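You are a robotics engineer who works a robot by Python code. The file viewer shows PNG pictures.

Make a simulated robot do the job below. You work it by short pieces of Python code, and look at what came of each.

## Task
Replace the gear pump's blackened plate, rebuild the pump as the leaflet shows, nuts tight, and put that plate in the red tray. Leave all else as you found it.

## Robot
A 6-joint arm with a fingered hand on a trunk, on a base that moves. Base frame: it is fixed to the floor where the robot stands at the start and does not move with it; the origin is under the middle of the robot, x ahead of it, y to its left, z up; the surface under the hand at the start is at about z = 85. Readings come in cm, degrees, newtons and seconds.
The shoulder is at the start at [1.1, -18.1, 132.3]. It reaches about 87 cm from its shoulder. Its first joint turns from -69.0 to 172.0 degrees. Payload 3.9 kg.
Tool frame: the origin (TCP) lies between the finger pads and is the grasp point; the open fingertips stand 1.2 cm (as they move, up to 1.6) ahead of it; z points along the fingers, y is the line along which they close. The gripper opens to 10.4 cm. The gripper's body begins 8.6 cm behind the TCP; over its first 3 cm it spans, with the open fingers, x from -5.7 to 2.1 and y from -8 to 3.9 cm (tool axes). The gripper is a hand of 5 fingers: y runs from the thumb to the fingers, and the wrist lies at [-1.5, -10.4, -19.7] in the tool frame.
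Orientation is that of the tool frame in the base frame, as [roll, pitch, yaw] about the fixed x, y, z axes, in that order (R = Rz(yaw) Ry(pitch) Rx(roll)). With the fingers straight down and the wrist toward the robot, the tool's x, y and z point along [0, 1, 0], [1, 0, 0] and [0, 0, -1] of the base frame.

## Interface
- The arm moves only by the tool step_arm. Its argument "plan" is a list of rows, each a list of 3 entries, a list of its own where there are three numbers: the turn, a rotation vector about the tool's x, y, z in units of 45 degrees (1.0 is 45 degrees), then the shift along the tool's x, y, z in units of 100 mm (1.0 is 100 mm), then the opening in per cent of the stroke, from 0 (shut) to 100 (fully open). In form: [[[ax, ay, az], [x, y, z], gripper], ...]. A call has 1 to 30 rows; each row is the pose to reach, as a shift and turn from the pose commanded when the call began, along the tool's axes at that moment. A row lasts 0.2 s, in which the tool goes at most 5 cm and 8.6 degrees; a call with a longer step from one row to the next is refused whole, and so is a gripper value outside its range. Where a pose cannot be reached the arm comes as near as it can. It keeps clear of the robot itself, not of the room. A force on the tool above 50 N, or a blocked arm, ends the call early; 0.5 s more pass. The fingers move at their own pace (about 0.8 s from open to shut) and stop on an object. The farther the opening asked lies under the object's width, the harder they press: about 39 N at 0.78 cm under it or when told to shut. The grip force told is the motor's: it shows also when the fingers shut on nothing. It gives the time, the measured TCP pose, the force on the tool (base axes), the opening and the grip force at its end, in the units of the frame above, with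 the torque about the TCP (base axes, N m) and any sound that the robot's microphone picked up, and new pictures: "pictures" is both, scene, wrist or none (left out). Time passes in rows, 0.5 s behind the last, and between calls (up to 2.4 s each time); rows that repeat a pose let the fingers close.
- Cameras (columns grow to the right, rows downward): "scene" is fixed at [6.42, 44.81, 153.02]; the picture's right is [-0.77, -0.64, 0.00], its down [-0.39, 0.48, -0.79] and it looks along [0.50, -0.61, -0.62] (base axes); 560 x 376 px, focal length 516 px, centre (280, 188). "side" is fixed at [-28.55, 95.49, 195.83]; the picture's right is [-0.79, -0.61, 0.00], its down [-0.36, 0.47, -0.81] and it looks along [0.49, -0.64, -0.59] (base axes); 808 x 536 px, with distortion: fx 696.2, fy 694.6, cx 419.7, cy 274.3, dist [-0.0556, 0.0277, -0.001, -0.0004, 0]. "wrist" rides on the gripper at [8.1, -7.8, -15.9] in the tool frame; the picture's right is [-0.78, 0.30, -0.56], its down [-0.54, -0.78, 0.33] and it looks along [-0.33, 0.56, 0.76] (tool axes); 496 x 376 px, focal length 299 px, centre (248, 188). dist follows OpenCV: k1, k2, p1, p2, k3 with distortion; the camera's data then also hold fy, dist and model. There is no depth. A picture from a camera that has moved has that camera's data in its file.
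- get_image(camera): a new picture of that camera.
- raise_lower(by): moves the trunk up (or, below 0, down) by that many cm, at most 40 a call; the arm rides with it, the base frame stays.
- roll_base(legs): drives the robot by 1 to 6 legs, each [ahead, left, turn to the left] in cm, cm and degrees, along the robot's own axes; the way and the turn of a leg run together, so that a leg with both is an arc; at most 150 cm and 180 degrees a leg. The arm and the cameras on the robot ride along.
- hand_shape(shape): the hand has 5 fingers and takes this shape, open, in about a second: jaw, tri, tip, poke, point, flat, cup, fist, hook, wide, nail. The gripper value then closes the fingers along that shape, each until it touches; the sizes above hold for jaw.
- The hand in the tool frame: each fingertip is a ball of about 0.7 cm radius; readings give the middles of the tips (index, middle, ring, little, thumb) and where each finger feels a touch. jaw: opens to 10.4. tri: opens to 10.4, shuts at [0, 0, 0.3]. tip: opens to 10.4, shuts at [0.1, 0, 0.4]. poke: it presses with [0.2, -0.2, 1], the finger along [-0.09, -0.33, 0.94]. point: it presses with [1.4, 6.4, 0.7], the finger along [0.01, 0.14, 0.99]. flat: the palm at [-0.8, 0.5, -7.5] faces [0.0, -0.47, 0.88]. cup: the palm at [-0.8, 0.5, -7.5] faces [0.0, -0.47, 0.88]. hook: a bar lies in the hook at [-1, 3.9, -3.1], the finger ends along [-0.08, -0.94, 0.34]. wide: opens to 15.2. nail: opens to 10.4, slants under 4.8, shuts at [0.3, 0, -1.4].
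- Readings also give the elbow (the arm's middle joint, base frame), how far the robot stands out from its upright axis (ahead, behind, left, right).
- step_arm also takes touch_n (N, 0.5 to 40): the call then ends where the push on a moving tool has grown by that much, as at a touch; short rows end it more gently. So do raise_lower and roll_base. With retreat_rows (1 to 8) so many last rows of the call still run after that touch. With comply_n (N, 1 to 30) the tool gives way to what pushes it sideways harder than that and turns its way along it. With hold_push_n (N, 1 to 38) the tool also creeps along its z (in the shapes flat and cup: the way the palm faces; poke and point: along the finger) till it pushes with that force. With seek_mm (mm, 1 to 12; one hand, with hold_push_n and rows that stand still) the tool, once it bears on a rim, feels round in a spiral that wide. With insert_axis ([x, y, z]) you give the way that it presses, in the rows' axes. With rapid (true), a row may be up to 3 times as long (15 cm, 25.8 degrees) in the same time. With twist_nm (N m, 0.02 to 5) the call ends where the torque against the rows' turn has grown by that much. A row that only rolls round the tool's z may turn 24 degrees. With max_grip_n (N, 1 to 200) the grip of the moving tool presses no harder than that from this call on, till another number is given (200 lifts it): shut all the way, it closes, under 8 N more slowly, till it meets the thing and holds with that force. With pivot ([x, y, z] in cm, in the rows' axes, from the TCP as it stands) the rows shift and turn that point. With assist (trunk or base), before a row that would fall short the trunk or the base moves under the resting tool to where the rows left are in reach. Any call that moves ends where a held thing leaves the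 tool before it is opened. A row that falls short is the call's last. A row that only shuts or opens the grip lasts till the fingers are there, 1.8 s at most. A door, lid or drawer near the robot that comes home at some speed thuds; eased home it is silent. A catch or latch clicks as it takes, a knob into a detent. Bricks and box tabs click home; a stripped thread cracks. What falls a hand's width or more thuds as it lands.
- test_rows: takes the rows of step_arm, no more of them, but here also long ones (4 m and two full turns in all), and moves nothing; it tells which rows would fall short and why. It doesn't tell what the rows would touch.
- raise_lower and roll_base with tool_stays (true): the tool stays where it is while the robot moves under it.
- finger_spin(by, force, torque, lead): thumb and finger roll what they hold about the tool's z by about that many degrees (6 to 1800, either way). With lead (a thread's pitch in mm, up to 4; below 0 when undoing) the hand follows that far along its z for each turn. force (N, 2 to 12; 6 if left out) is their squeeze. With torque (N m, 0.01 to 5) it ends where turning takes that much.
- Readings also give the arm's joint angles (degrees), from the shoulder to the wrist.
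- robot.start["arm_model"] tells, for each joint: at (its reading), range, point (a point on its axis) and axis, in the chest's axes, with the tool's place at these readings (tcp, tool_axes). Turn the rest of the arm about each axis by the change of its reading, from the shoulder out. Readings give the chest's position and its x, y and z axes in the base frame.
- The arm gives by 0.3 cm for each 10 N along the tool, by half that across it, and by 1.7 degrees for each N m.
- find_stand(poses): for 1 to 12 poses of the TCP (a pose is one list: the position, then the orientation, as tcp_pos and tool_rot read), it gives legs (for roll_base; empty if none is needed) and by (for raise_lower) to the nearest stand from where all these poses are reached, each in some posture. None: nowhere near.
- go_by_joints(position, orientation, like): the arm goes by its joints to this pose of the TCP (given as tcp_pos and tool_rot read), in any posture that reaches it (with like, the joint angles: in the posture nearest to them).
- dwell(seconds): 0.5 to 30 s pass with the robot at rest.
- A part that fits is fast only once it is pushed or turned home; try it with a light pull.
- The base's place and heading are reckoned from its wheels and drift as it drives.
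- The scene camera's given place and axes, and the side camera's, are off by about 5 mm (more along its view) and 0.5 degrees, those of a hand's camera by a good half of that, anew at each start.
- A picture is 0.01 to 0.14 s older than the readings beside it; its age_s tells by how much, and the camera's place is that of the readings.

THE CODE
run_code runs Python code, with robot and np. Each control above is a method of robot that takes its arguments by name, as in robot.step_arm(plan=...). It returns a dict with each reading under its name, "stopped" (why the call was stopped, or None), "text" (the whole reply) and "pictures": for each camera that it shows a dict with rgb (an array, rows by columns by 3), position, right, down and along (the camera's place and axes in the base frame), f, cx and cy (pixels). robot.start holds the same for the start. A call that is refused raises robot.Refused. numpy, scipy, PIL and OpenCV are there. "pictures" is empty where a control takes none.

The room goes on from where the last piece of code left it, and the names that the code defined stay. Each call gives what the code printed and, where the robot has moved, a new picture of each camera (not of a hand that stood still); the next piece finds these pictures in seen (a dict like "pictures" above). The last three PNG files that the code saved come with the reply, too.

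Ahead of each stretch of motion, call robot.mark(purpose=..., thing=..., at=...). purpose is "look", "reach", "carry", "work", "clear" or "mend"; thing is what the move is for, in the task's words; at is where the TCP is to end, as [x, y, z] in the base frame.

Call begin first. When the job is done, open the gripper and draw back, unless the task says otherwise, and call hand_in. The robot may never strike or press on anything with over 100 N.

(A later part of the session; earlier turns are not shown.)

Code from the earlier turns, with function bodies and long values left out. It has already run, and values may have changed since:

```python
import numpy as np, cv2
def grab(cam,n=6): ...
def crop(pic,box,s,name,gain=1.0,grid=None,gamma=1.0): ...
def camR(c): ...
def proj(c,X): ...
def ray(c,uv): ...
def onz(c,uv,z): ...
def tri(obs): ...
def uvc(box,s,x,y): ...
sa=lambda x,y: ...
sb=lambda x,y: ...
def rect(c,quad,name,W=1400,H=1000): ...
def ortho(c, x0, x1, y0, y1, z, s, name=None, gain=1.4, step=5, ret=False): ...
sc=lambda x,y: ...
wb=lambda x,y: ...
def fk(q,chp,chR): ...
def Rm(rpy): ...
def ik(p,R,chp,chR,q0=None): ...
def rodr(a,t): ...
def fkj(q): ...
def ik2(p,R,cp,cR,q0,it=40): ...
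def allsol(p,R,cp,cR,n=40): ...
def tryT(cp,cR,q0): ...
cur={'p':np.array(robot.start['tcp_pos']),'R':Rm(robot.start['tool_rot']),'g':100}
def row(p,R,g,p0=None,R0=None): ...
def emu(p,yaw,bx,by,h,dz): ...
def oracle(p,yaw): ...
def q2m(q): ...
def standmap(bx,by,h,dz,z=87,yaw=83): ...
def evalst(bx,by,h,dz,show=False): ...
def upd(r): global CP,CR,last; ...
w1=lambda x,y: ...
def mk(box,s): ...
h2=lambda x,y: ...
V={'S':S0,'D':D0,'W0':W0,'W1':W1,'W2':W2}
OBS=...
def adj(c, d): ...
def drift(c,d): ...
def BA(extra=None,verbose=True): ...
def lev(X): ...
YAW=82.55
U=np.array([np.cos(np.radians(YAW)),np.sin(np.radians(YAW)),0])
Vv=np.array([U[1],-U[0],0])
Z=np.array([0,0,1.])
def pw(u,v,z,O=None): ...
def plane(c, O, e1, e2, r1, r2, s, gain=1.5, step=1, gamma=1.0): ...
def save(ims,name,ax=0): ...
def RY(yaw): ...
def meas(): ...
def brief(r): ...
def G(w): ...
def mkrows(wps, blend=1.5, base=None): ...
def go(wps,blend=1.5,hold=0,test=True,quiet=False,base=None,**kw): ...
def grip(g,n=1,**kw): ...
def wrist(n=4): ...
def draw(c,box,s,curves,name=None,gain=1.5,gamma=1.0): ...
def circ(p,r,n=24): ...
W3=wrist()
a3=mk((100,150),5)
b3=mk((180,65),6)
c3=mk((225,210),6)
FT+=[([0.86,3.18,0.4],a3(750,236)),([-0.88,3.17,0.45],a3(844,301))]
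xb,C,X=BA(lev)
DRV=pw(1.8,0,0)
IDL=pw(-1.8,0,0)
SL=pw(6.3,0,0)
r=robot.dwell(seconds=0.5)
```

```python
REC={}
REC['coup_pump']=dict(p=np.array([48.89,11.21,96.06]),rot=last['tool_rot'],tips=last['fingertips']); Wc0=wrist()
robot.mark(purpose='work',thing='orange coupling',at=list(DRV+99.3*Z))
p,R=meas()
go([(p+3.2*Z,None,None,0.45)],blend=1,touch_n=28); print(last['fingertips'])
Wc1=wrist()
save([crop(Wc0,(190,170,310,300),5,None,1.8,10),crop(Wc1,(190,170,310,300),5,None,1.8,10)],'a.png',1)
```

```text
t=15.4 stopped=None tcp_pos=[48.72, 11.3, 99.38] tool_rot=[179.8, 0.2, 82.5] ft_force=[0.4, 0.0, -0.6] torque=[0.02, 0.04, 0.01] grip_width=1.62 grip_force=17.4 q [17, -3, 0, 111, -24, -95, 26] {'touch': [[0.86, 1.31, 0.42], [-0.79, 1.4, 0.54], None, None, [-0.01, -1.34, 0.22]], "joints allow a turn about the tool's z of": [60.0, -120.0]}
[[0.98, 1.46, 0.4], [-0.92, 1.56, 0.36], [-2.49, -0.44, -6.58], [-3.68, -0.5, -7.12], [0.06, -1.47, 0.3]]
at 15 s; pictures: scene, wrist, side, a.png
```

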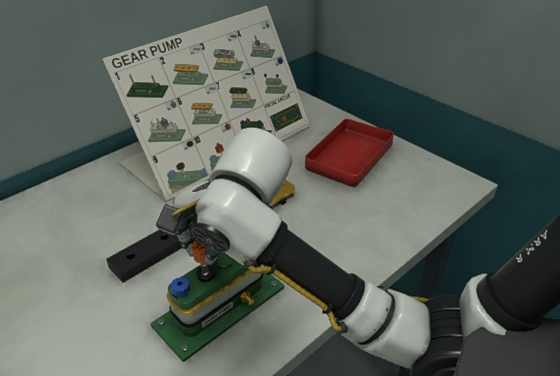

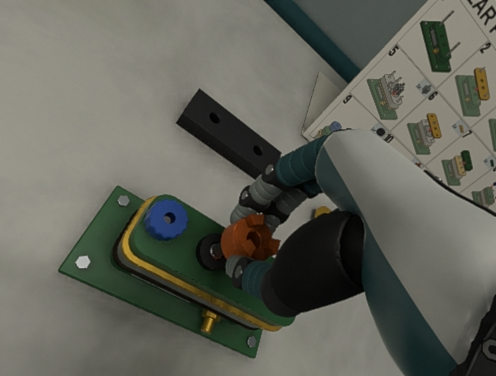

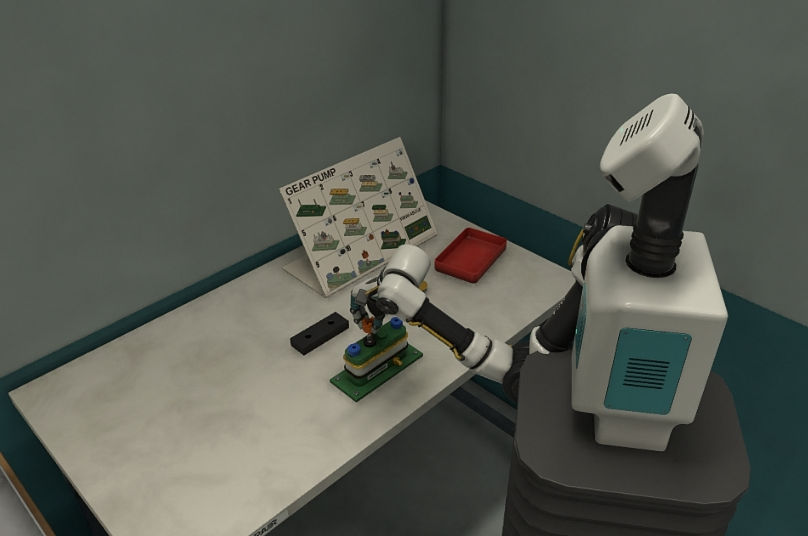

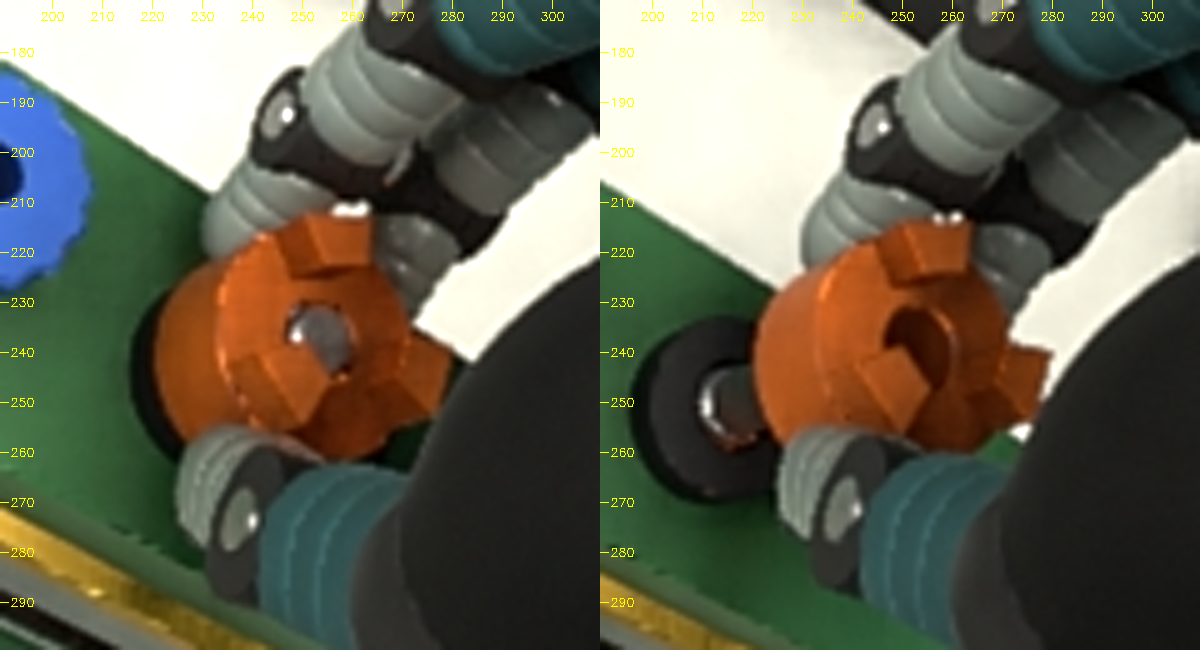

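```python
def chk(p,yaw):
    q,e,s,el=ik2(np.array(p,float),RY(yaw),CP,CR,last['joint angles'],60); return np.round(q).tolist(),round(e,2),round(s,1)
for p in ([39.5,6,86.5],[39.5,6,92],[42,7,99],[39,1.5,86],[38.5,-3,86.5],[38.5,-3,92],[58.5,-1.5,86.5]): print(p,chk(p,YAW),chk(p,90))
```

```text
[39.5, 6, 86.5] ([-11.0, -1.0, 0.0, 115.0, -22.0, -74.0, 35.0], np.float64(0.01), np.float64(8.6)) ([-12.0, 2.0, 0.0, 117.0, -16.0, -72.0, 29.0], np.float64(0.01), np.float64(8.5))
[39.5, 6, 92] ([-7.0, -2.0, 0.0, 123.0, -21.0, -84.0, 30.0], np.float64(0.0), np.float64(7.6)) ([-9.0, 2.0, 0.0, 125.0, -15.0, -83.0, 26.0], np.float64(0.0), np.float64(7.2))
[42, 7, 99] ([4.0, -1.0, 0.0, 127.0, -21.0, -98.0, 26.0], np.float64(0.01), np.float64(6.7)) ([3.0, 3.0, 0.0, 129.0, -14.0, -98.0, 22.0], np.float64(0.0), np.float64(6.2))
[39, 1.5, 86] ([-17.0, 9.0, 0.0, 118.0, -15.0, -72.0, 41.0], np.float64(0.0), np.float64(8.3)) ([-18.0, 12.0, 0.0, 120.0, -9.0, -70.0, 36.0], np.float64(0.0), np.float64(8.0))
[38.5, -3, 86.5] ([-24.0, 22.0, 0.0, 121.0, -8.0, -70.0, 50.0], np.float64(0.0), np.float64(7.1)) ([-26.0, 26.0, 0.0, 122.0, -2.0, -66.0, 46.0], np.float64(0.01), np.float64(6.7))
[38.5, -3, 92] ([-24.0, 29.0, 0.0, 131.0, -3.0, -80.0, 53.0], np.float64(0.0), np.float64(4.8)) ([-27.0, 36.0, 0.0, 131.0, 3.0, -74.0, 53.0], np.float64(0.01), np.float64(4.1))
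[58.5, -1.5, 86.5] ([13.0, 22.0, 0.0, 83.0, 1.0, -66.0, 36.0], np.float64(0.0), np.float64(10.1)) ([12.0, 24.0, 0.0, 84.0, 7.0, -63.0, 28.0], np.float64(0.0), np.float64(9.9))
at 15 s; pictures: none, as the robot has not moved
```

```python
def down(dz,v=0.25,tn=3,**kw):
    p,R=meas(); n=int(np.ceil(dz/v))
    rows=[row(p-Z*dz*(i+1)/n,R,cur['g'],p,R) for i in range(n)]
    r=robot.step_arm(plan=rows,touch_n=tn,**kw); upd(r); brief(r); return r
pk=np.array([39.5,6,0.])
robot.mark(purpose='carry',thing='orange coupling',at=[39.5,6,86.6])
go([([43,8,99.3],None,None,3),(pk+95*Z,YAW,None,3),(pk+87.6*Z,YAW,None,2.5)],blend=2)
r=down(1.6); print(r['text'])
```

```text
Traceback (most recent call last):
  File "code27", line 7, in <module>
    go([([43,8,99.3],None,None,3),(pk+95*Z,YAW,None,3),(pk+87.6*Z,YAW,None,2.5)],blend=2)
    ~~^^^^^^^^^^^^^^^^^^^^^^^^^^^^^^^^^^^^^^^^^^^^^^^^^^^^^^^^^^^^^^^^^^^^^^^^^^^^^^^^^^^
  File "code21", line 30, in go
    if 'every row is in reach' not in t: raise RuntimeError(t)
                                         ^^^^^^^^^^^^^^^^^^^^^
RuntimeError: would fall short: row 5, 6, 7, 8, 9, 10 (row 5: the arm would meet the robot's body; short by 2.2 cm and 0.0 degrees; the last pose is in reach with the trunk moved by -10.0 cm; with assist the robot looks for a place from which the rows are in reach)
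fingertips at the last pose, as now bent (base frame): [[41.2, 6.7, 87.0], [41.0, 4.8, 87.0], [38.9, 3.4, 94.0], [38.7, 2.4, 94.5], [38.1, 6.1, 87.2]]
at 15 s; pictures: scene, wrist, side
```

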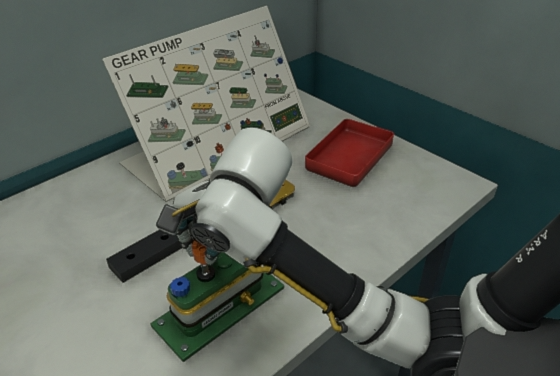

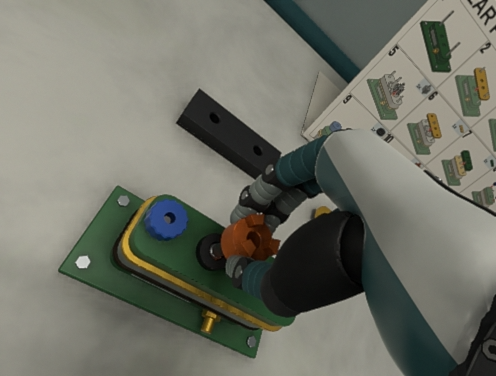

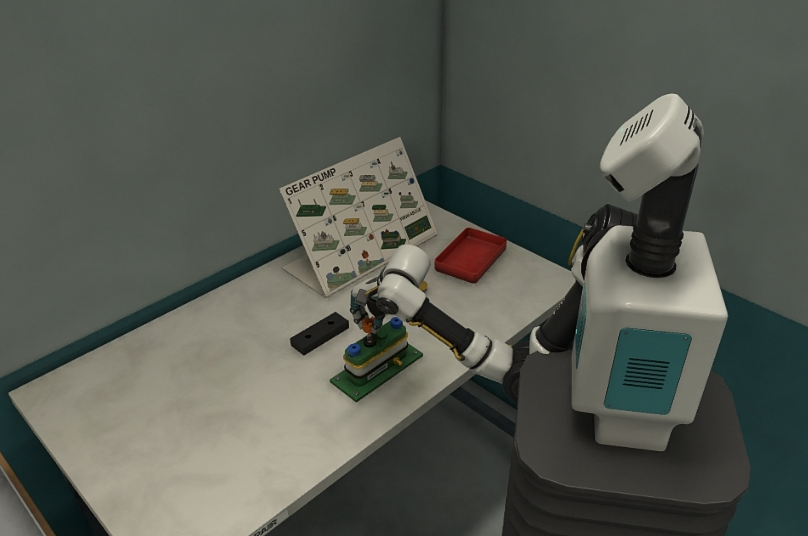

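```python
def reach(wps):
    p0,R0=meas(); t=robot.test_rows(plan=[row(p,RY(y),cur['g'],p0,R0) for p,y in wps])['text']
    return 'ok' if 'every row is in reach' in t else t.split('\n')[0][17:110]
for k,w in {'pumpC':[(pw(0,0,102),YAW),(pw(0,0,89),YAW)],'nutL':[(pw(6.3,0,99),YAW),(pw(6.3,0,95),YAW)],'nutL95':[(pw(6.3,0,99),95),(pw(6.3,0,95),95)],'nutL110':[(pw(6.3,0,99),110),(pw(6.3,0,95),110)],
 'drv':[(pw(1.8,0,106),YAW),(pw(1.8,0,93),YAW)],'hL':[([67.35,12.67,103],YAW),([67.35,12.67,89],YAW)],'hR':[([66.4,5.7,100],YAW),([66.4,5.7,88],YAW)],
 'sp':[([58,-8,99],YAW),([60.8,-14.2,92],YAW),([60.8,-14.2,86.8],YAW)],'tray':[([56,-8,97],YAW),([58,-26,92],YAW),([56.5,-39,90.5],YAW),([56.3,-39,86.3],YAW)],
 'pk1':[([54,-8,98],YAW),([52.5,-13,92],YAW),([52.5,-13,86],YAW)],'pk2':[([52,-8,97],YAW),([44.5,-11,90],YAW),([44.5,-11,86],YAW)]}.items(): print(k,reach(w))
for x in (62,57,42,39):
    print(x,[(y,reach([([x,y,92],YAW),([x,y,85.8],YAW)])[:2]) for y in ((26,23,20,0) if x>50 else (6,3,0,-3,-6))])
```

```text
pumpC ok
nutL ok
nutL95 ok
nutL110 ok
drv ok
hL ok
hR ok
sp ok
tray ok
pk1 ok
pk2 ok
62 [(26, 'ok'), (23, 'ok'), (20, 'ok'), (0, 'ok')]
57 [(26, 'ok'), (23, 'ok'), (20, 'ok'), (0, 'ok')]
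42 [(6, 'ok'), (3, 'ok'), (0, 'ok'), (-3, 'ok'), (-6, 'ok')]
39 [(6, ' r'), (3, 'ok'), (0, 'ok'), (-3, 'ok'), (-6, 'ok')]
at 15 s; pictures: scene, wrist, side
```

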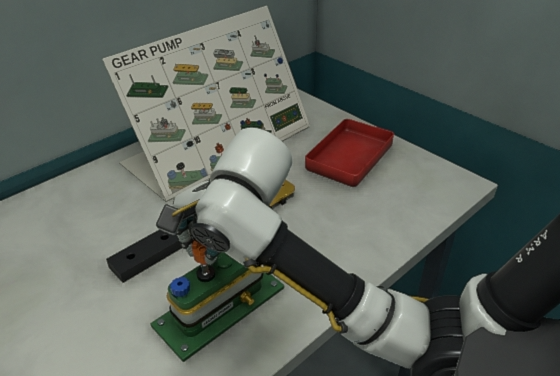

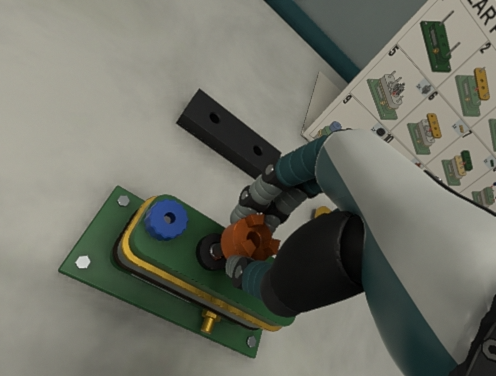

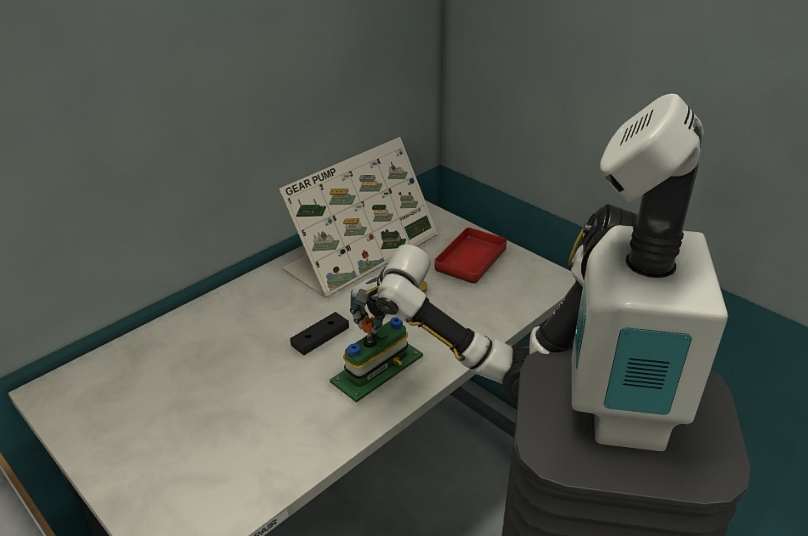

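```python
pk=np.array([57.0,25,0.])
robot.mark(purpose='carry',thing='orange coupling',at=[57,25,86.6])
go([([54,16,99.8],None,None,3),([56.7,24,96],YAW,None,3),(pk+91*Z,YAW,None,3),(pk+87.6*Z,YAW,None,2.0)],blend=2)
r=down(1.6); print(r['text'])
```

```text
t=18.0 stopped=None tcp_pos=[56.94, 24.92, 87.52] tool_rot=[179.9, 0.0, 82.6] ft_force=[0.5, 0.8, 0.0] torque=[0.0, -0.01, -0.02] grip_width=1.41 grip_force=25.1 q [32, -11, 0, 60, -35, -65, 46] {'touch': [[0.86, 1.45, 0.45], [-0.7, 1.45, 0.51], None, None, [-0.01, -1.24, 0.18]], "joints allow a turn about the tool's z of": [50.0, -100.0]}
t=20.2 stopped=stopped in row 7: the force on the tool changed by as much as was asked; the commanded pose now lies on the row's line, as far along as the tool got tcp_pos=[57.15, 24.9, 86.18] tool_rot=[179.8, 0.0, 82.6] ft_force=[-0.8, 0.4, 0.3] torque=[0.02, 0.01, 0.05] grip_width=1.41 grip_force=24.8 q [32, -10, 0, 58, -35, -62, 47] {'touch': [[0.88, 1.41, 0.34], [-0.66, 1.5, 0.47], None, None, [-0.09, -1.27, 0.21]], "joints allow a turn about the tool's z of": [40.0, -100.0], 'stopped in row 7': "the force on the tool changed by as much as was asked; the commanded pose now lies on the row's line, as far along as the tool got"}
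t: 20.2
tcp_pos: [57.15, 24.9, 86.18]
tool_rot: [179.8, 0.0, 82.6]
ft_force: [-0.8, 0.4, 0.3]
torque: [0.02, 0.01, 0.05]
grip_width: 1.41
grip_force: 24.8
shape: tri
fingertips: [[0.95, 1.39, 0.44], [-0.92, 1.56, 0.36], [-2.49, -0.44, -6.58], [-3.68, -0.5, -7.12], [0.06, -1.47, 0.3]]
touch: [[0.88, 1.41, 0.34], [-0.66, 1.5, 0.47], -, -, [-0.09, -1.27, 0.21]]
joint angles: [32.0, -10.3, 0.0, 57.6, -35.1, -62.5, 47.1]
elbow: [17.88, 12.77, 106.55]
joints allow a turn about the tool's z of: [40.0, -100.0]
trunk travel left (down, up): [-42.7, 3.1]
robot x, y, heading: [-5.82, 14.09, 27.5]
stands out: [65.5, 31.5, 28.9, 29.3]
chest position: [-8.18, 12.46, 132.37]
chest axes: [[0.8869, 0.4619, -0.0046], [-0.4619, 0.887, 0.0015], [0.0048, 0.0008, 1.0]]
stopped in row 7: the force on the tool changed by as much as was asked; the commanded pose now lies on the row's line, as far along as the tool got
at 20 s; pictures: scene, wrist, side
```

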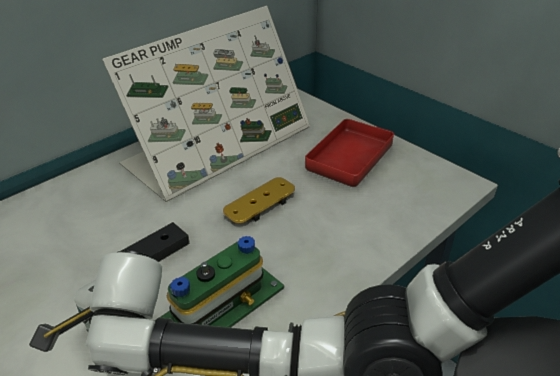

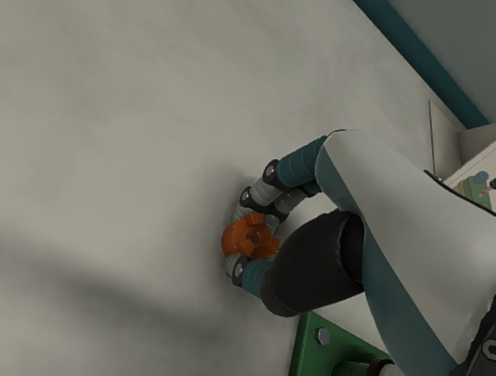

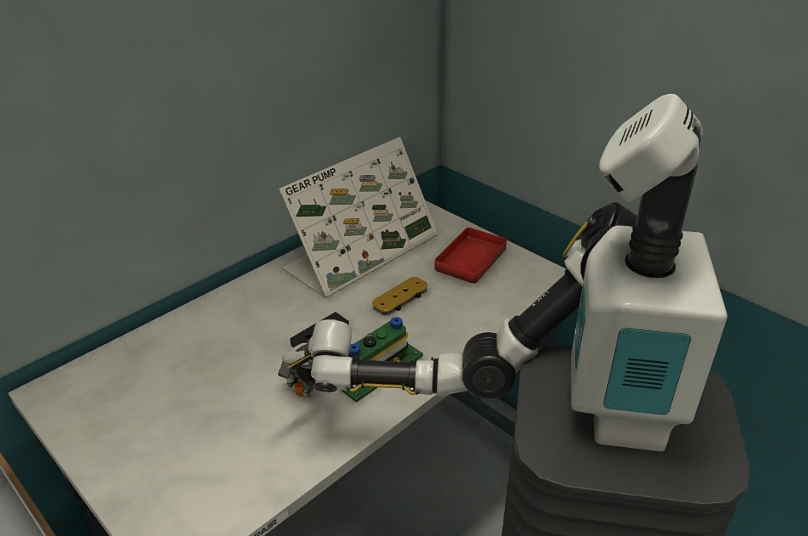

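```python
REC['coup_park']=dict(p=np.array(last['tcp_pos']),rot=last['tool_rot']); Wc2=wrist()
S2=adj(grab('scene',8),xb[6:12])
robot.mark(purpose='clear',thing='orange coupling',at=[57.1,24.9,91])
grip(G(4.4))
Wc3=wrist()
save([crop(Wc2,(190,170,310,300),5,None,1.8,10),crop(Wc3,(190,170,310,300),5,None,1.8,10)],'a.png',1)
draw(S2,(185,250,240,295),16,[circ(DRV+94.05*Z,1.35),circ(DRV+94.75*Z,1.35),circ(DRV+96.64*Z,.42,12),circ(IDL+94.62*Z,1.05)],'b.png',2.0,0.8)
```

```text
t=21.5 stopped=None tcp_pos=[57.14, 24.91, 86.19] tool_rot=[179.8, 0.0, 82.6] ft_force=[0.5, 0.1, 0.0] torque=[0.02, -0.01, 0.03] grip_width=4.51 grip_force=0.1 q [32, -10, 0, 58, -35, -62, 47] {'mean force': [0.3, 0.03, 0.33], "joints allow a turn about the tool's z of": [40.0, -100.0]}
  tips [[0.95, 3.04, 0.45], [-0.87, 2.92, 0.49], [-2.48, -0.71, -5.58], [-3.65, -0.82, -6.2], [-0.02, -3.11, 0.26]]
at 22 s; pictures: scene, wrist, side, a.png, b.png
```

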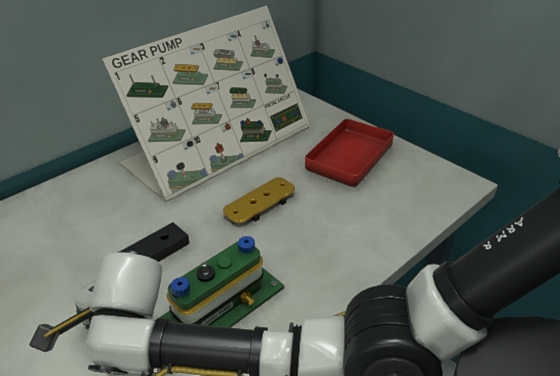

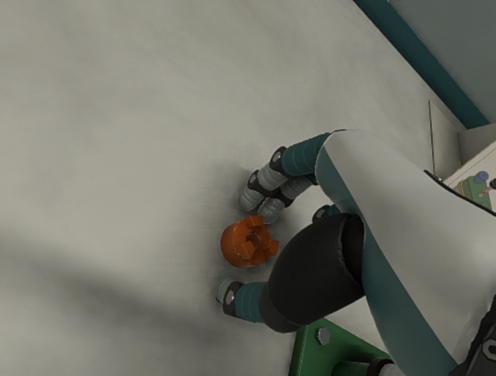

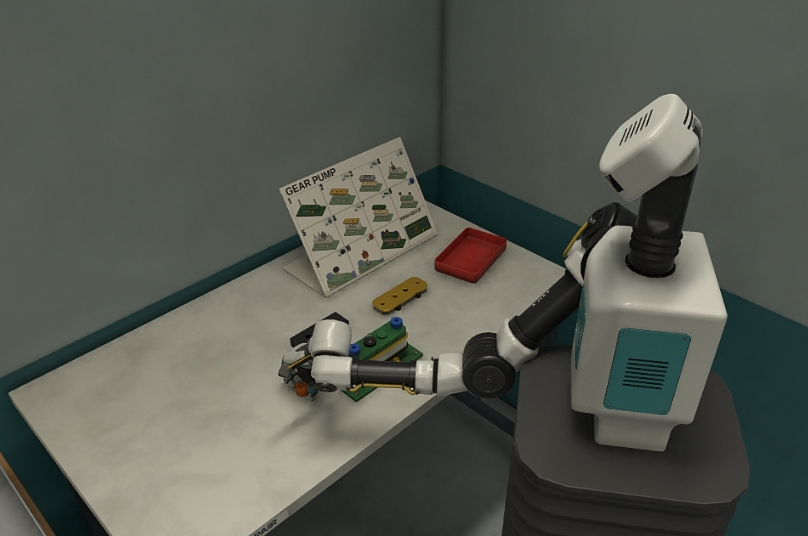

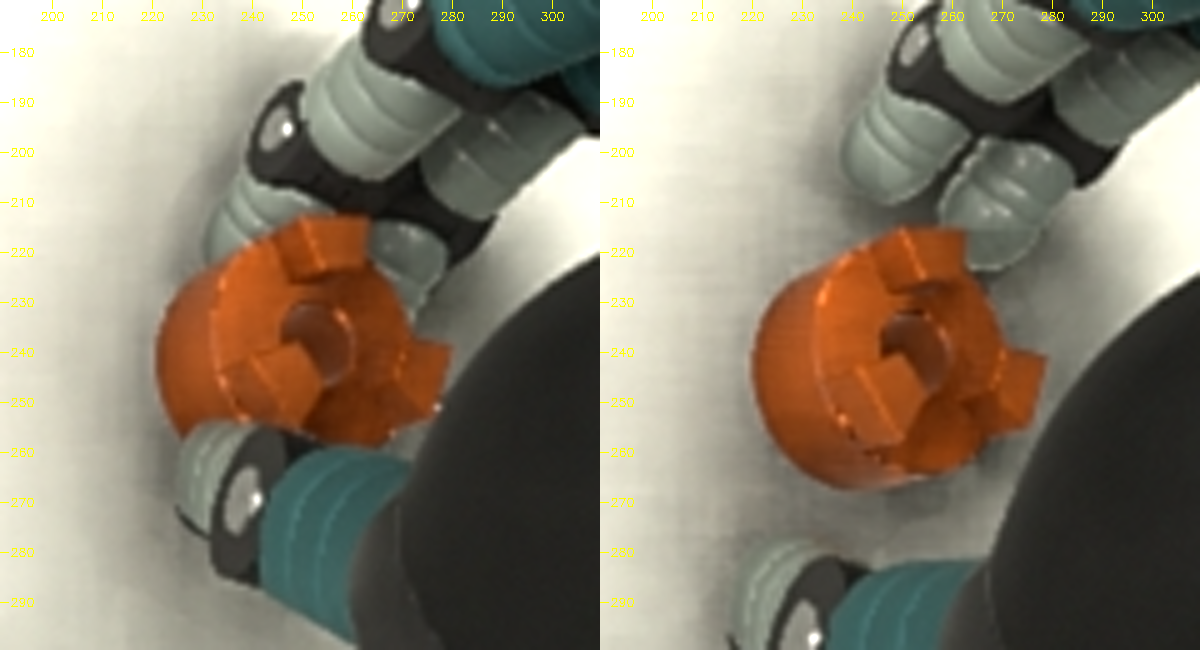

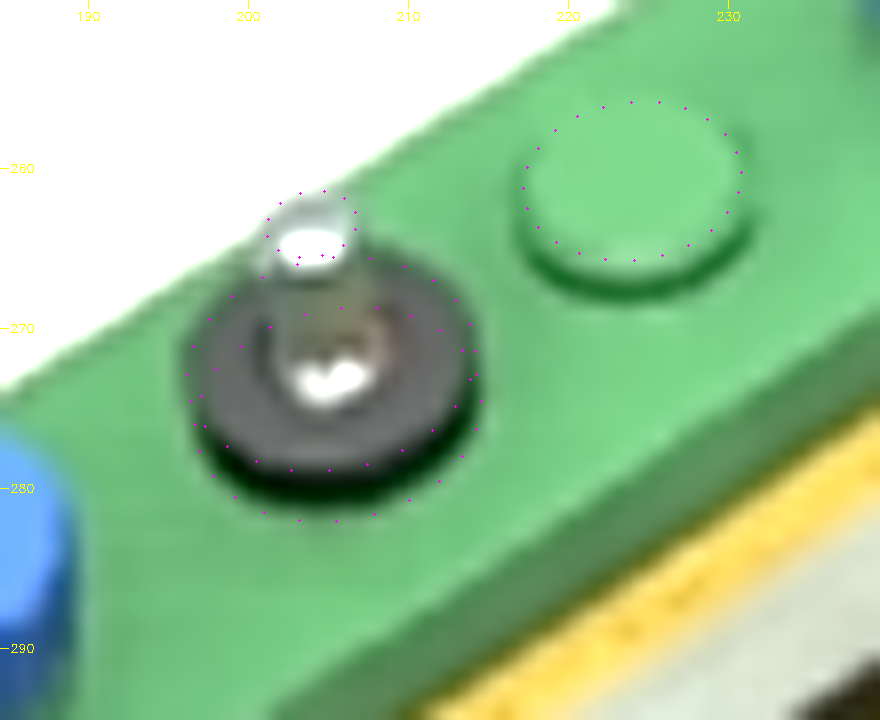

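```python
p,R=meas()
robot.mark(purpose='reach',thing='black ring on the drive shaft',at=list(DRV+95.3*Z))
go([(p+5*Z,None,None,2.5),([54,18,99.3],YAW,None,3.5),(DRV+99*Z,YAW,G(3.6),3),(DRV+96.3*Z,YAW,None,1.5)],blend=1.5); print(last['fingertips'])
W4=wrist()
draw(W4,(140,160,310,310),6,[circ(DRV+94.8*Z,1.4),circ(DRV+96.64*Z,.45,12),circ(SL+95.85*Z,1.42),circ(SL+95.85*Z,.45,12)],'a.png',1.8)
```

```text
t=25.2 stopped=None tcp_pos=[48.99, 11.24, 96.28] tool_rot=[-179.7, -0.2, 82.5] ft_force=[-0.9, -0.3, -0.1] torque=[-0.01, -0.01, -0.01] grip_width=3.55 grip_force=0.0 q [14, -2, 0, 108, -22, -90, 29] {"joints allow a turn about the tool's z of": [70.0, -130.0]}
[[0.86, 2.57, 0.4], [-0.94, 2.53, 0.39], [-2.56, -0.69, -5.43], [-3.6, -0.8, -6.0], [0.01, -2.6, 0.34]]
at 25 s; pictures: scene, wrist, side, a.png
```

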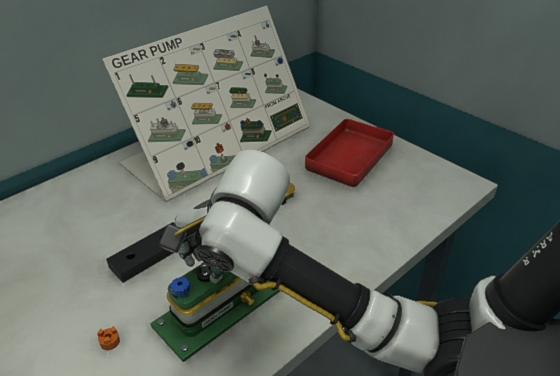

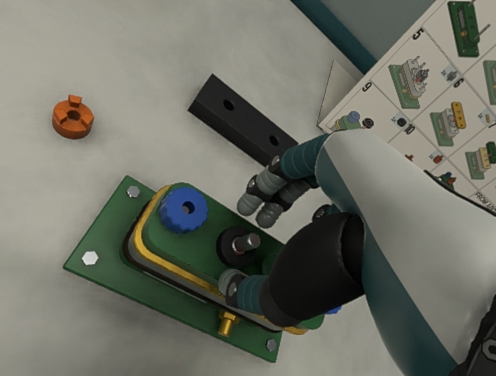

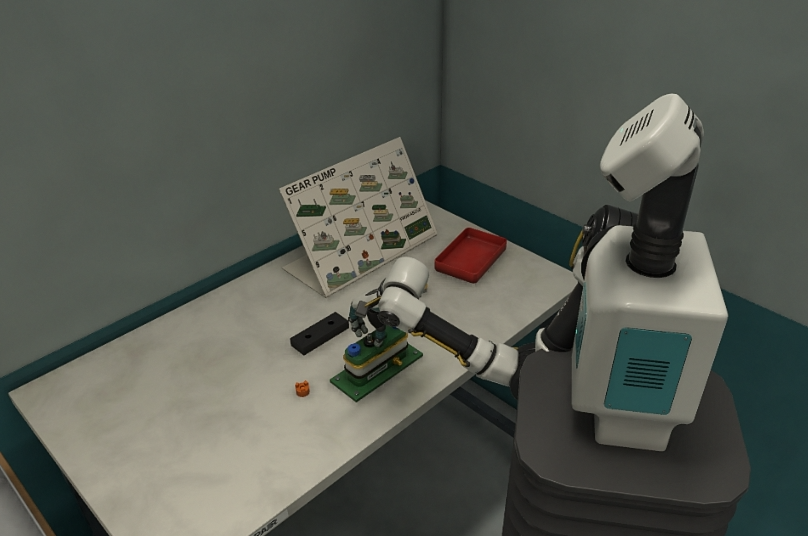

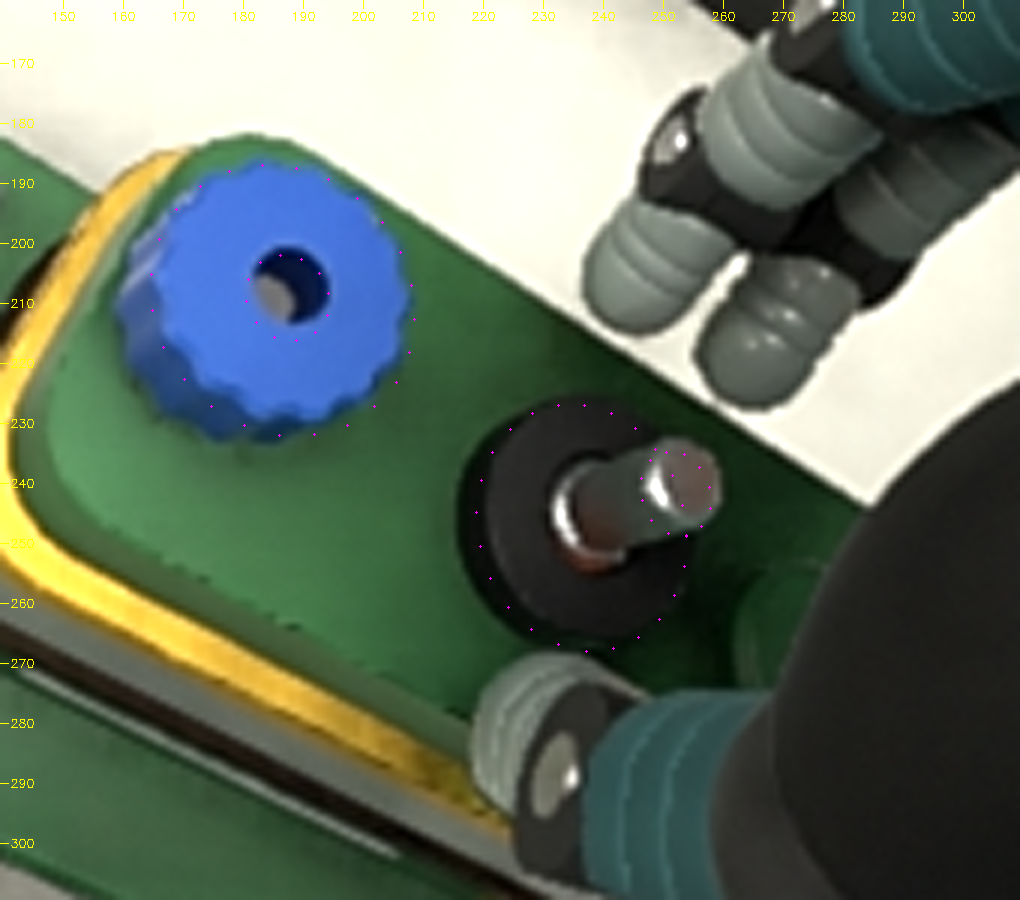

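```python
cur['g']=G(3.2)
r=down(1.6,0.15,2)
print(r['fingertips'])
Wr0=wrist()
crop(Wr0,(190,170,310,300),6,'a.png',2.0,10)
```

```text
t=27.7 stopped=stopped in row 10: the force on the tool changed by as much as was asked; the commanded pose now lies on the row's line, as far along as the tool got tcp_pos=[49.1, 11.23, 95.26] tool_rot=[-179.7, -0.2, 82.5] ft_force=[0.1, 0.1, 0.2] torque=[0.0, 0.0, -0.04] grip_width=2.95 grip_force=0.1 q [13, -2, 0, 107, -22, -88, 29] {"joints allow a turn about the tool's z of": [70.0, -130.0], 'stopped in row 10': "the force on the tool changed by as much as was asked; the commanded pose now lies on the row's line, as far along as the tool got"}
[[0.91, 2.28, 0.44], [-0.9, 2.29, 0.38], [-2.56, -0.69, -5.43], [-3.58, -0.85, -6.23], [0.02, -2.35, 0.3]]
at 28 s; pictures: scene, wrist, side, a.png
```

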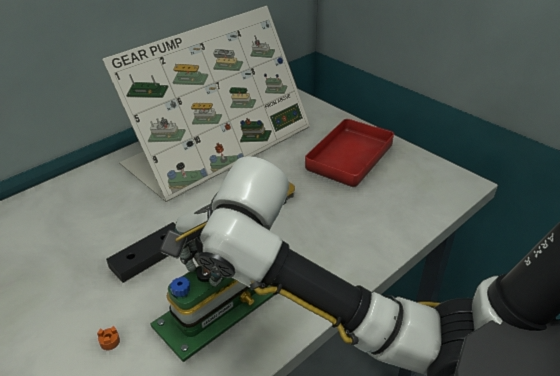

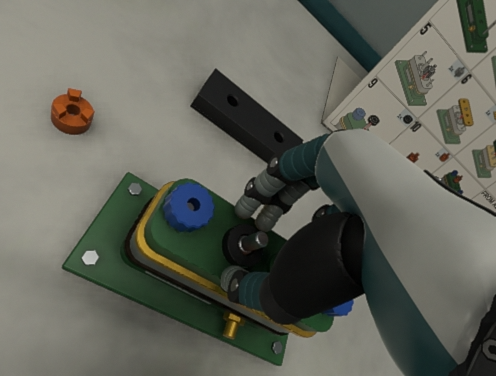

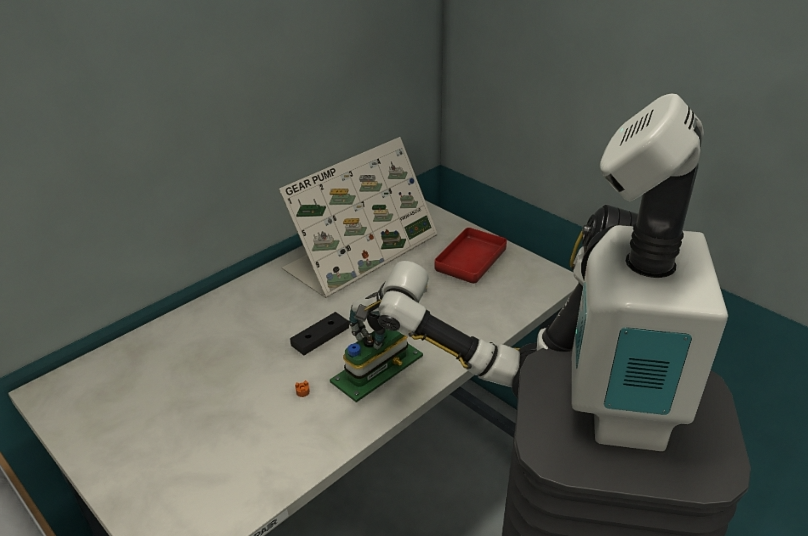

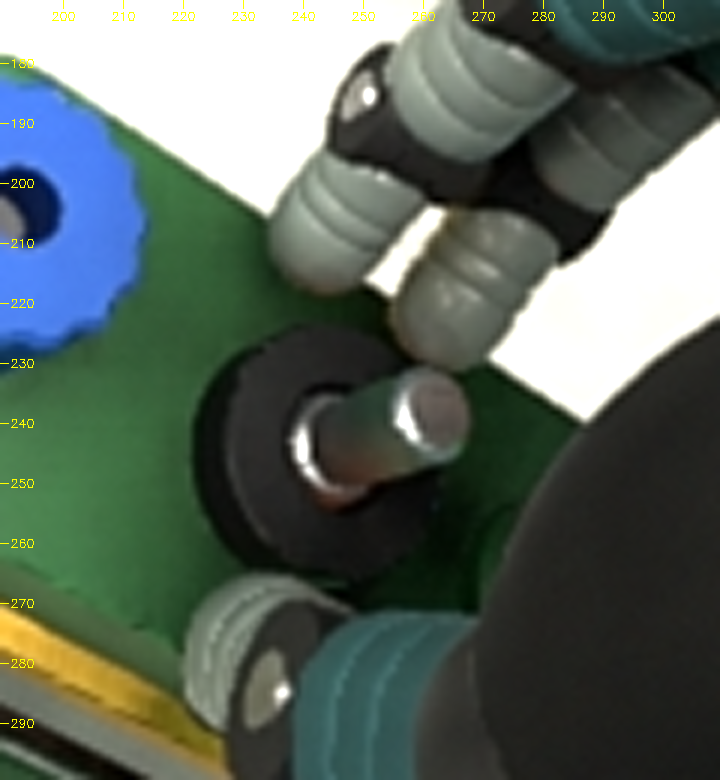

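```python
r=grip(0,n=2,max_grip_n=12)
Wr1=wrist(); REC['ring_pump']=dict(p=np.array(last['tcp_pos']),rot=last['tool_rot'])
robot.mark(purpose='work',thing='black ring',at=list(DRV+98.6*Z))
p,R=meas()
go([(p+3.4*Z,None,None,0.45)],blend=1,touch_n=15); print(last['fingertips'])
Wr2=wrist()
save([crop(Wr1,(190,170,310,300),5,None,2.2,10),crop(Wr2,(190,170,310,300),5,None,2.2,10)],'a.png',1)
```

```text
t=29.3 stopped=None tcp_pos=[49.13, 11.25, 95.1] tool_rot=[-179.7, -0.2, 82.5] ft_force=[0.1, -0.2, 1.4] torque=[-0.03, -0.03, 0.01] grip_width=2.15 grip_force=12.2 q [13, -2, 0, 107, -22, -88, 29] {'mean force': [0.05, 0.5, 0.92], 'touch': [[0.66, 1.45, 0.35], [-0.65, 1.36, 0.4], None, None, [-0.02, -1.22, 0.44]], "joints allow a turn about the tool's z of": [70.0, -130.0]}
  tips [[0.93, 1.68, 0.44], [-0.85, 1.9, 0.38], [-2.49, -0.61, -6.32], [-3.58, -0.69, -6.88], [0.03, -1.79, 0.29]]
t=31.4 stopped=stopped in row 8: the held thing left the tool; the commanded pose is now the measured one tcp_pos=[49.0, 11.16, 97.69] tool_rot=[-179.7, -0.2, 82.5] ft_force=[-0.2, -0.6, 0.0] torque=[-0.06, 0.01, -0.01] grip_width=0.01 grip_force=4.9 q [15, -2, 0, 109, -22, -92, 28] {'touch': [None, [-0.51, 0.35, 1.13], None, None, None], "joints allow a turn about the tool's z of": [60.0, -120.0], 'stopped in row 8': 'the held thing left the tool; the commanded pose is now the measured one'}
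[[0.89, 0.61, 0.38], [-0.92, 0.59, 0.43], [-2.49, -0.75, -5.48], [-3.73, -0.89, -6.18], [0.03, -0.59, 0.34]]
at 32 s; pictures: scene, wrist, side, a.png
```

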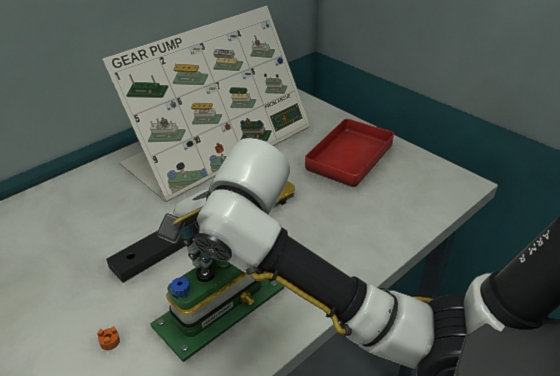

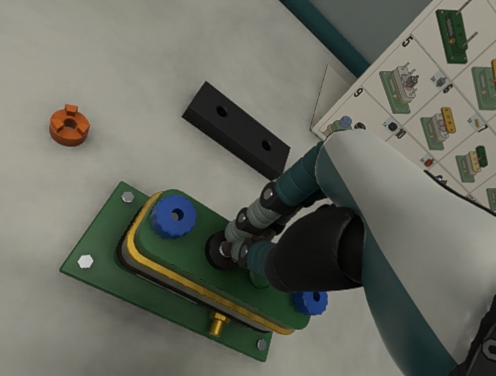

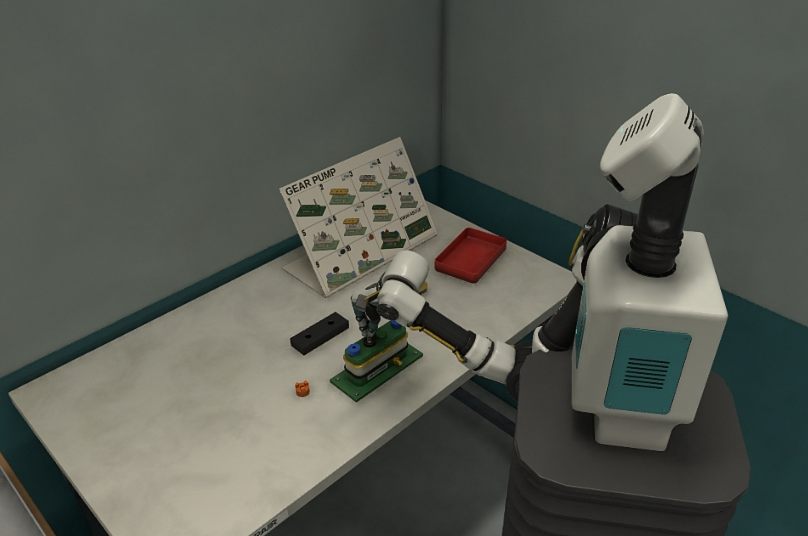

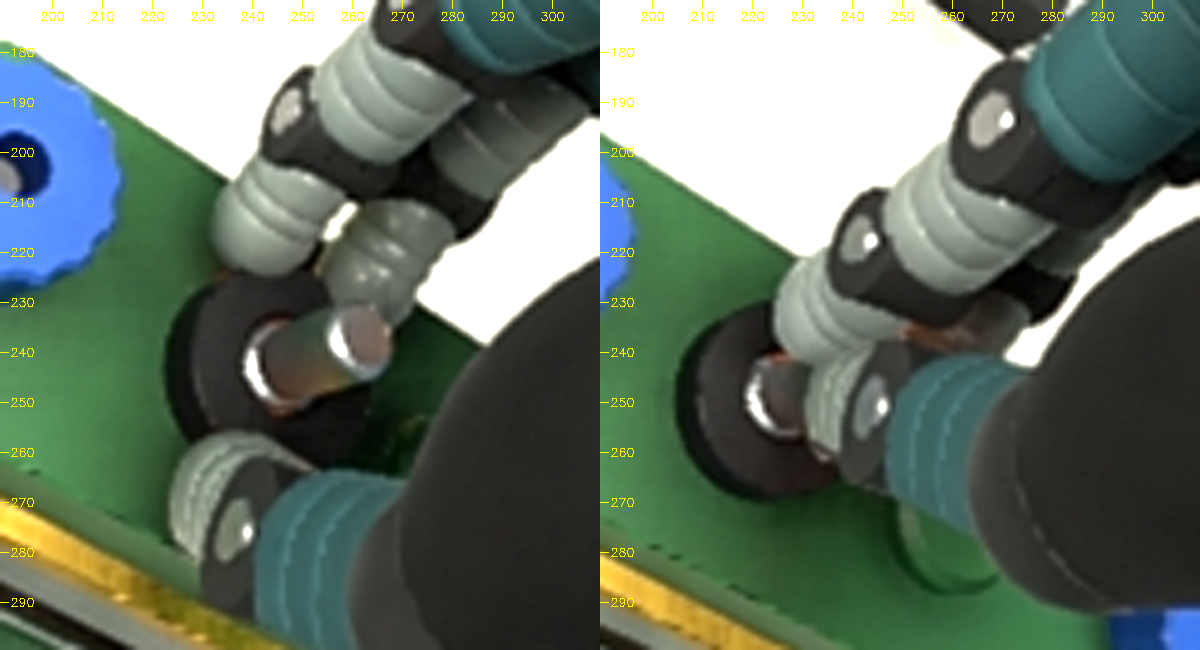

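```python
robot.mark(purpose='mend',thing='black ring',at=list(DRV+95*Z))
r=robot.hand_shape(shape='nail'); upd(r); cur['g']=100; print(r['fingertips'],r['grip_width'])
p,R=meas()
go([(DRV+96.6*Z-0.3*U,YAW,G(3.8),1.0)],blend=0.5,hold=1); print(last['fingertips'])
Wn=wrist()
draw(Wn,(170,160,320,310),6,[circ(DRV+94.8*Z,1.4),circ(DRV+96.64*Z,.4,12)],'a.png',2.0)
```

```text
[[0.2, 5.56, 0.3], [-0.92, -0.5, -4.71], [-2.52, -0.68, -5.6], [-3.49, -0.77, -6.16], [0.0, -5.73, 0.19]] 9.22
t=34.5 stopped=None tcp_pos=[48.96, 10.93, 96.66] tool_rot=[-180.0, 0.1, 82.6] ft_force=[0.8, 0.7, -0.3] torque=[0.01, -0.03, 0.01] grip_width=3.93 grip_force=3.5 q [14, -2, 0, 108, -23, -90, 28] {"joints allow a turn about the tool's z of": [70.0, -120.0]}
[[0.26, 2.53, -1.41], [-0.91, -0.4, -4.71], [-2.52, -0.68, -5.6], [-3.49, -0.77, -6.16], [0.06, -2.86, -1.5]]
at 35 s; pictures: scene, wrist, side, a.png
```

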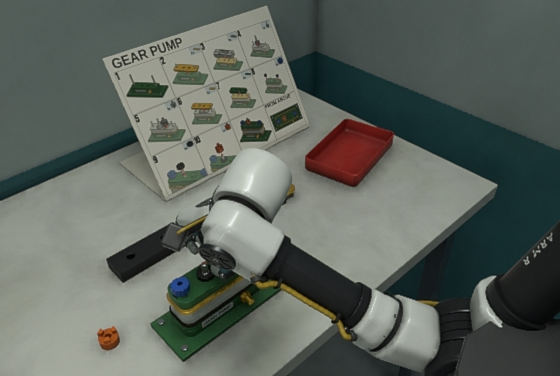

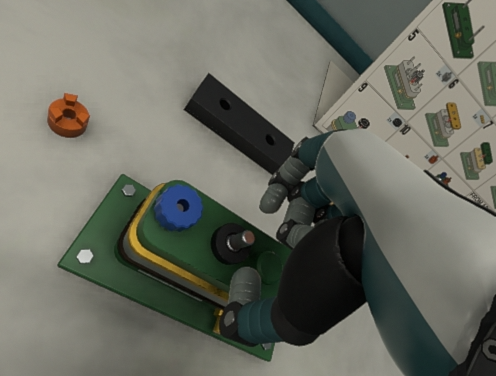

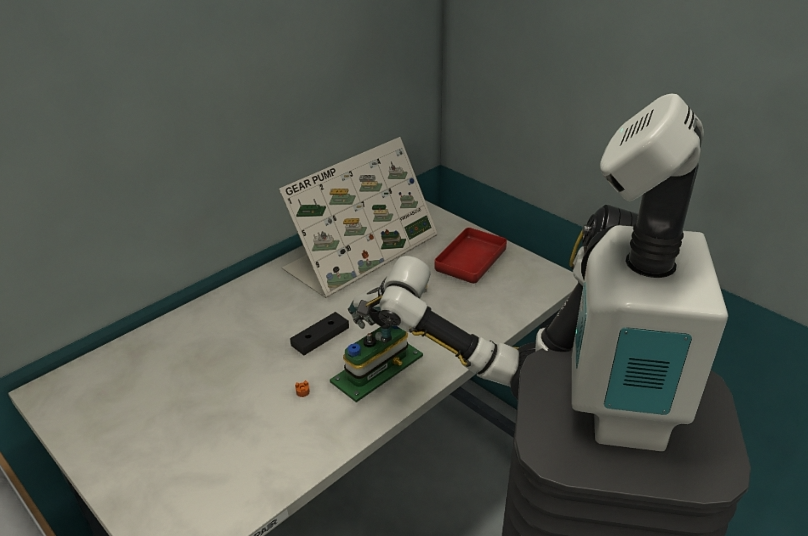

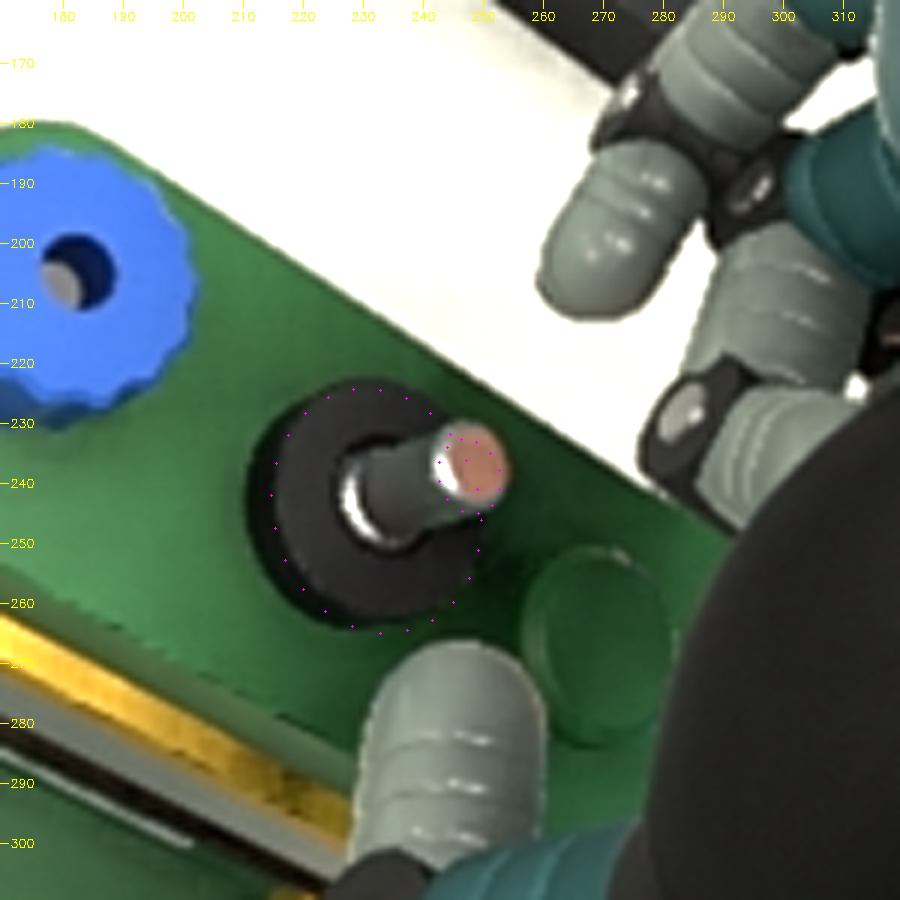

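```python
go([(DRV+94.5*Z-0.2*U+0.12*Vv,YAW,G(3.4),1.0)],blend=0.5,touch_n=4); print(last['fingertips'])
Wn=wrist()
draw(Wn,(190,160,340,310),6,[circ(DRV+94.8*Z,1.4),circ(DRV+96.64*Z,.4,12)],'a.png',2.0)
```

```text
t=35.9 stopped=None tcp_pos=[48.99, 11.06, 94.48] tool_rot=[-179.9, 0.1, 82.6] ft_force=[-0.3, 0.4, 0.0] torque=[0.05, 0.01, -0.01] grip_width=3.3 grip_force=0.0 q [12, -2, 0, 106, -22, -87, 30] {"joints allow a turn about the tool's z of": [70.0, -130.0]}
[[0.24, 2.39, -1.43], [-0.91, -0.4, -4.71], [-2.47, -0.67, -5.53], [-3.49, -0.77, -6.16], [0.24, -2.51, -1.52]]
at 36 s; pictures: scene, wrist, side, a.png
```

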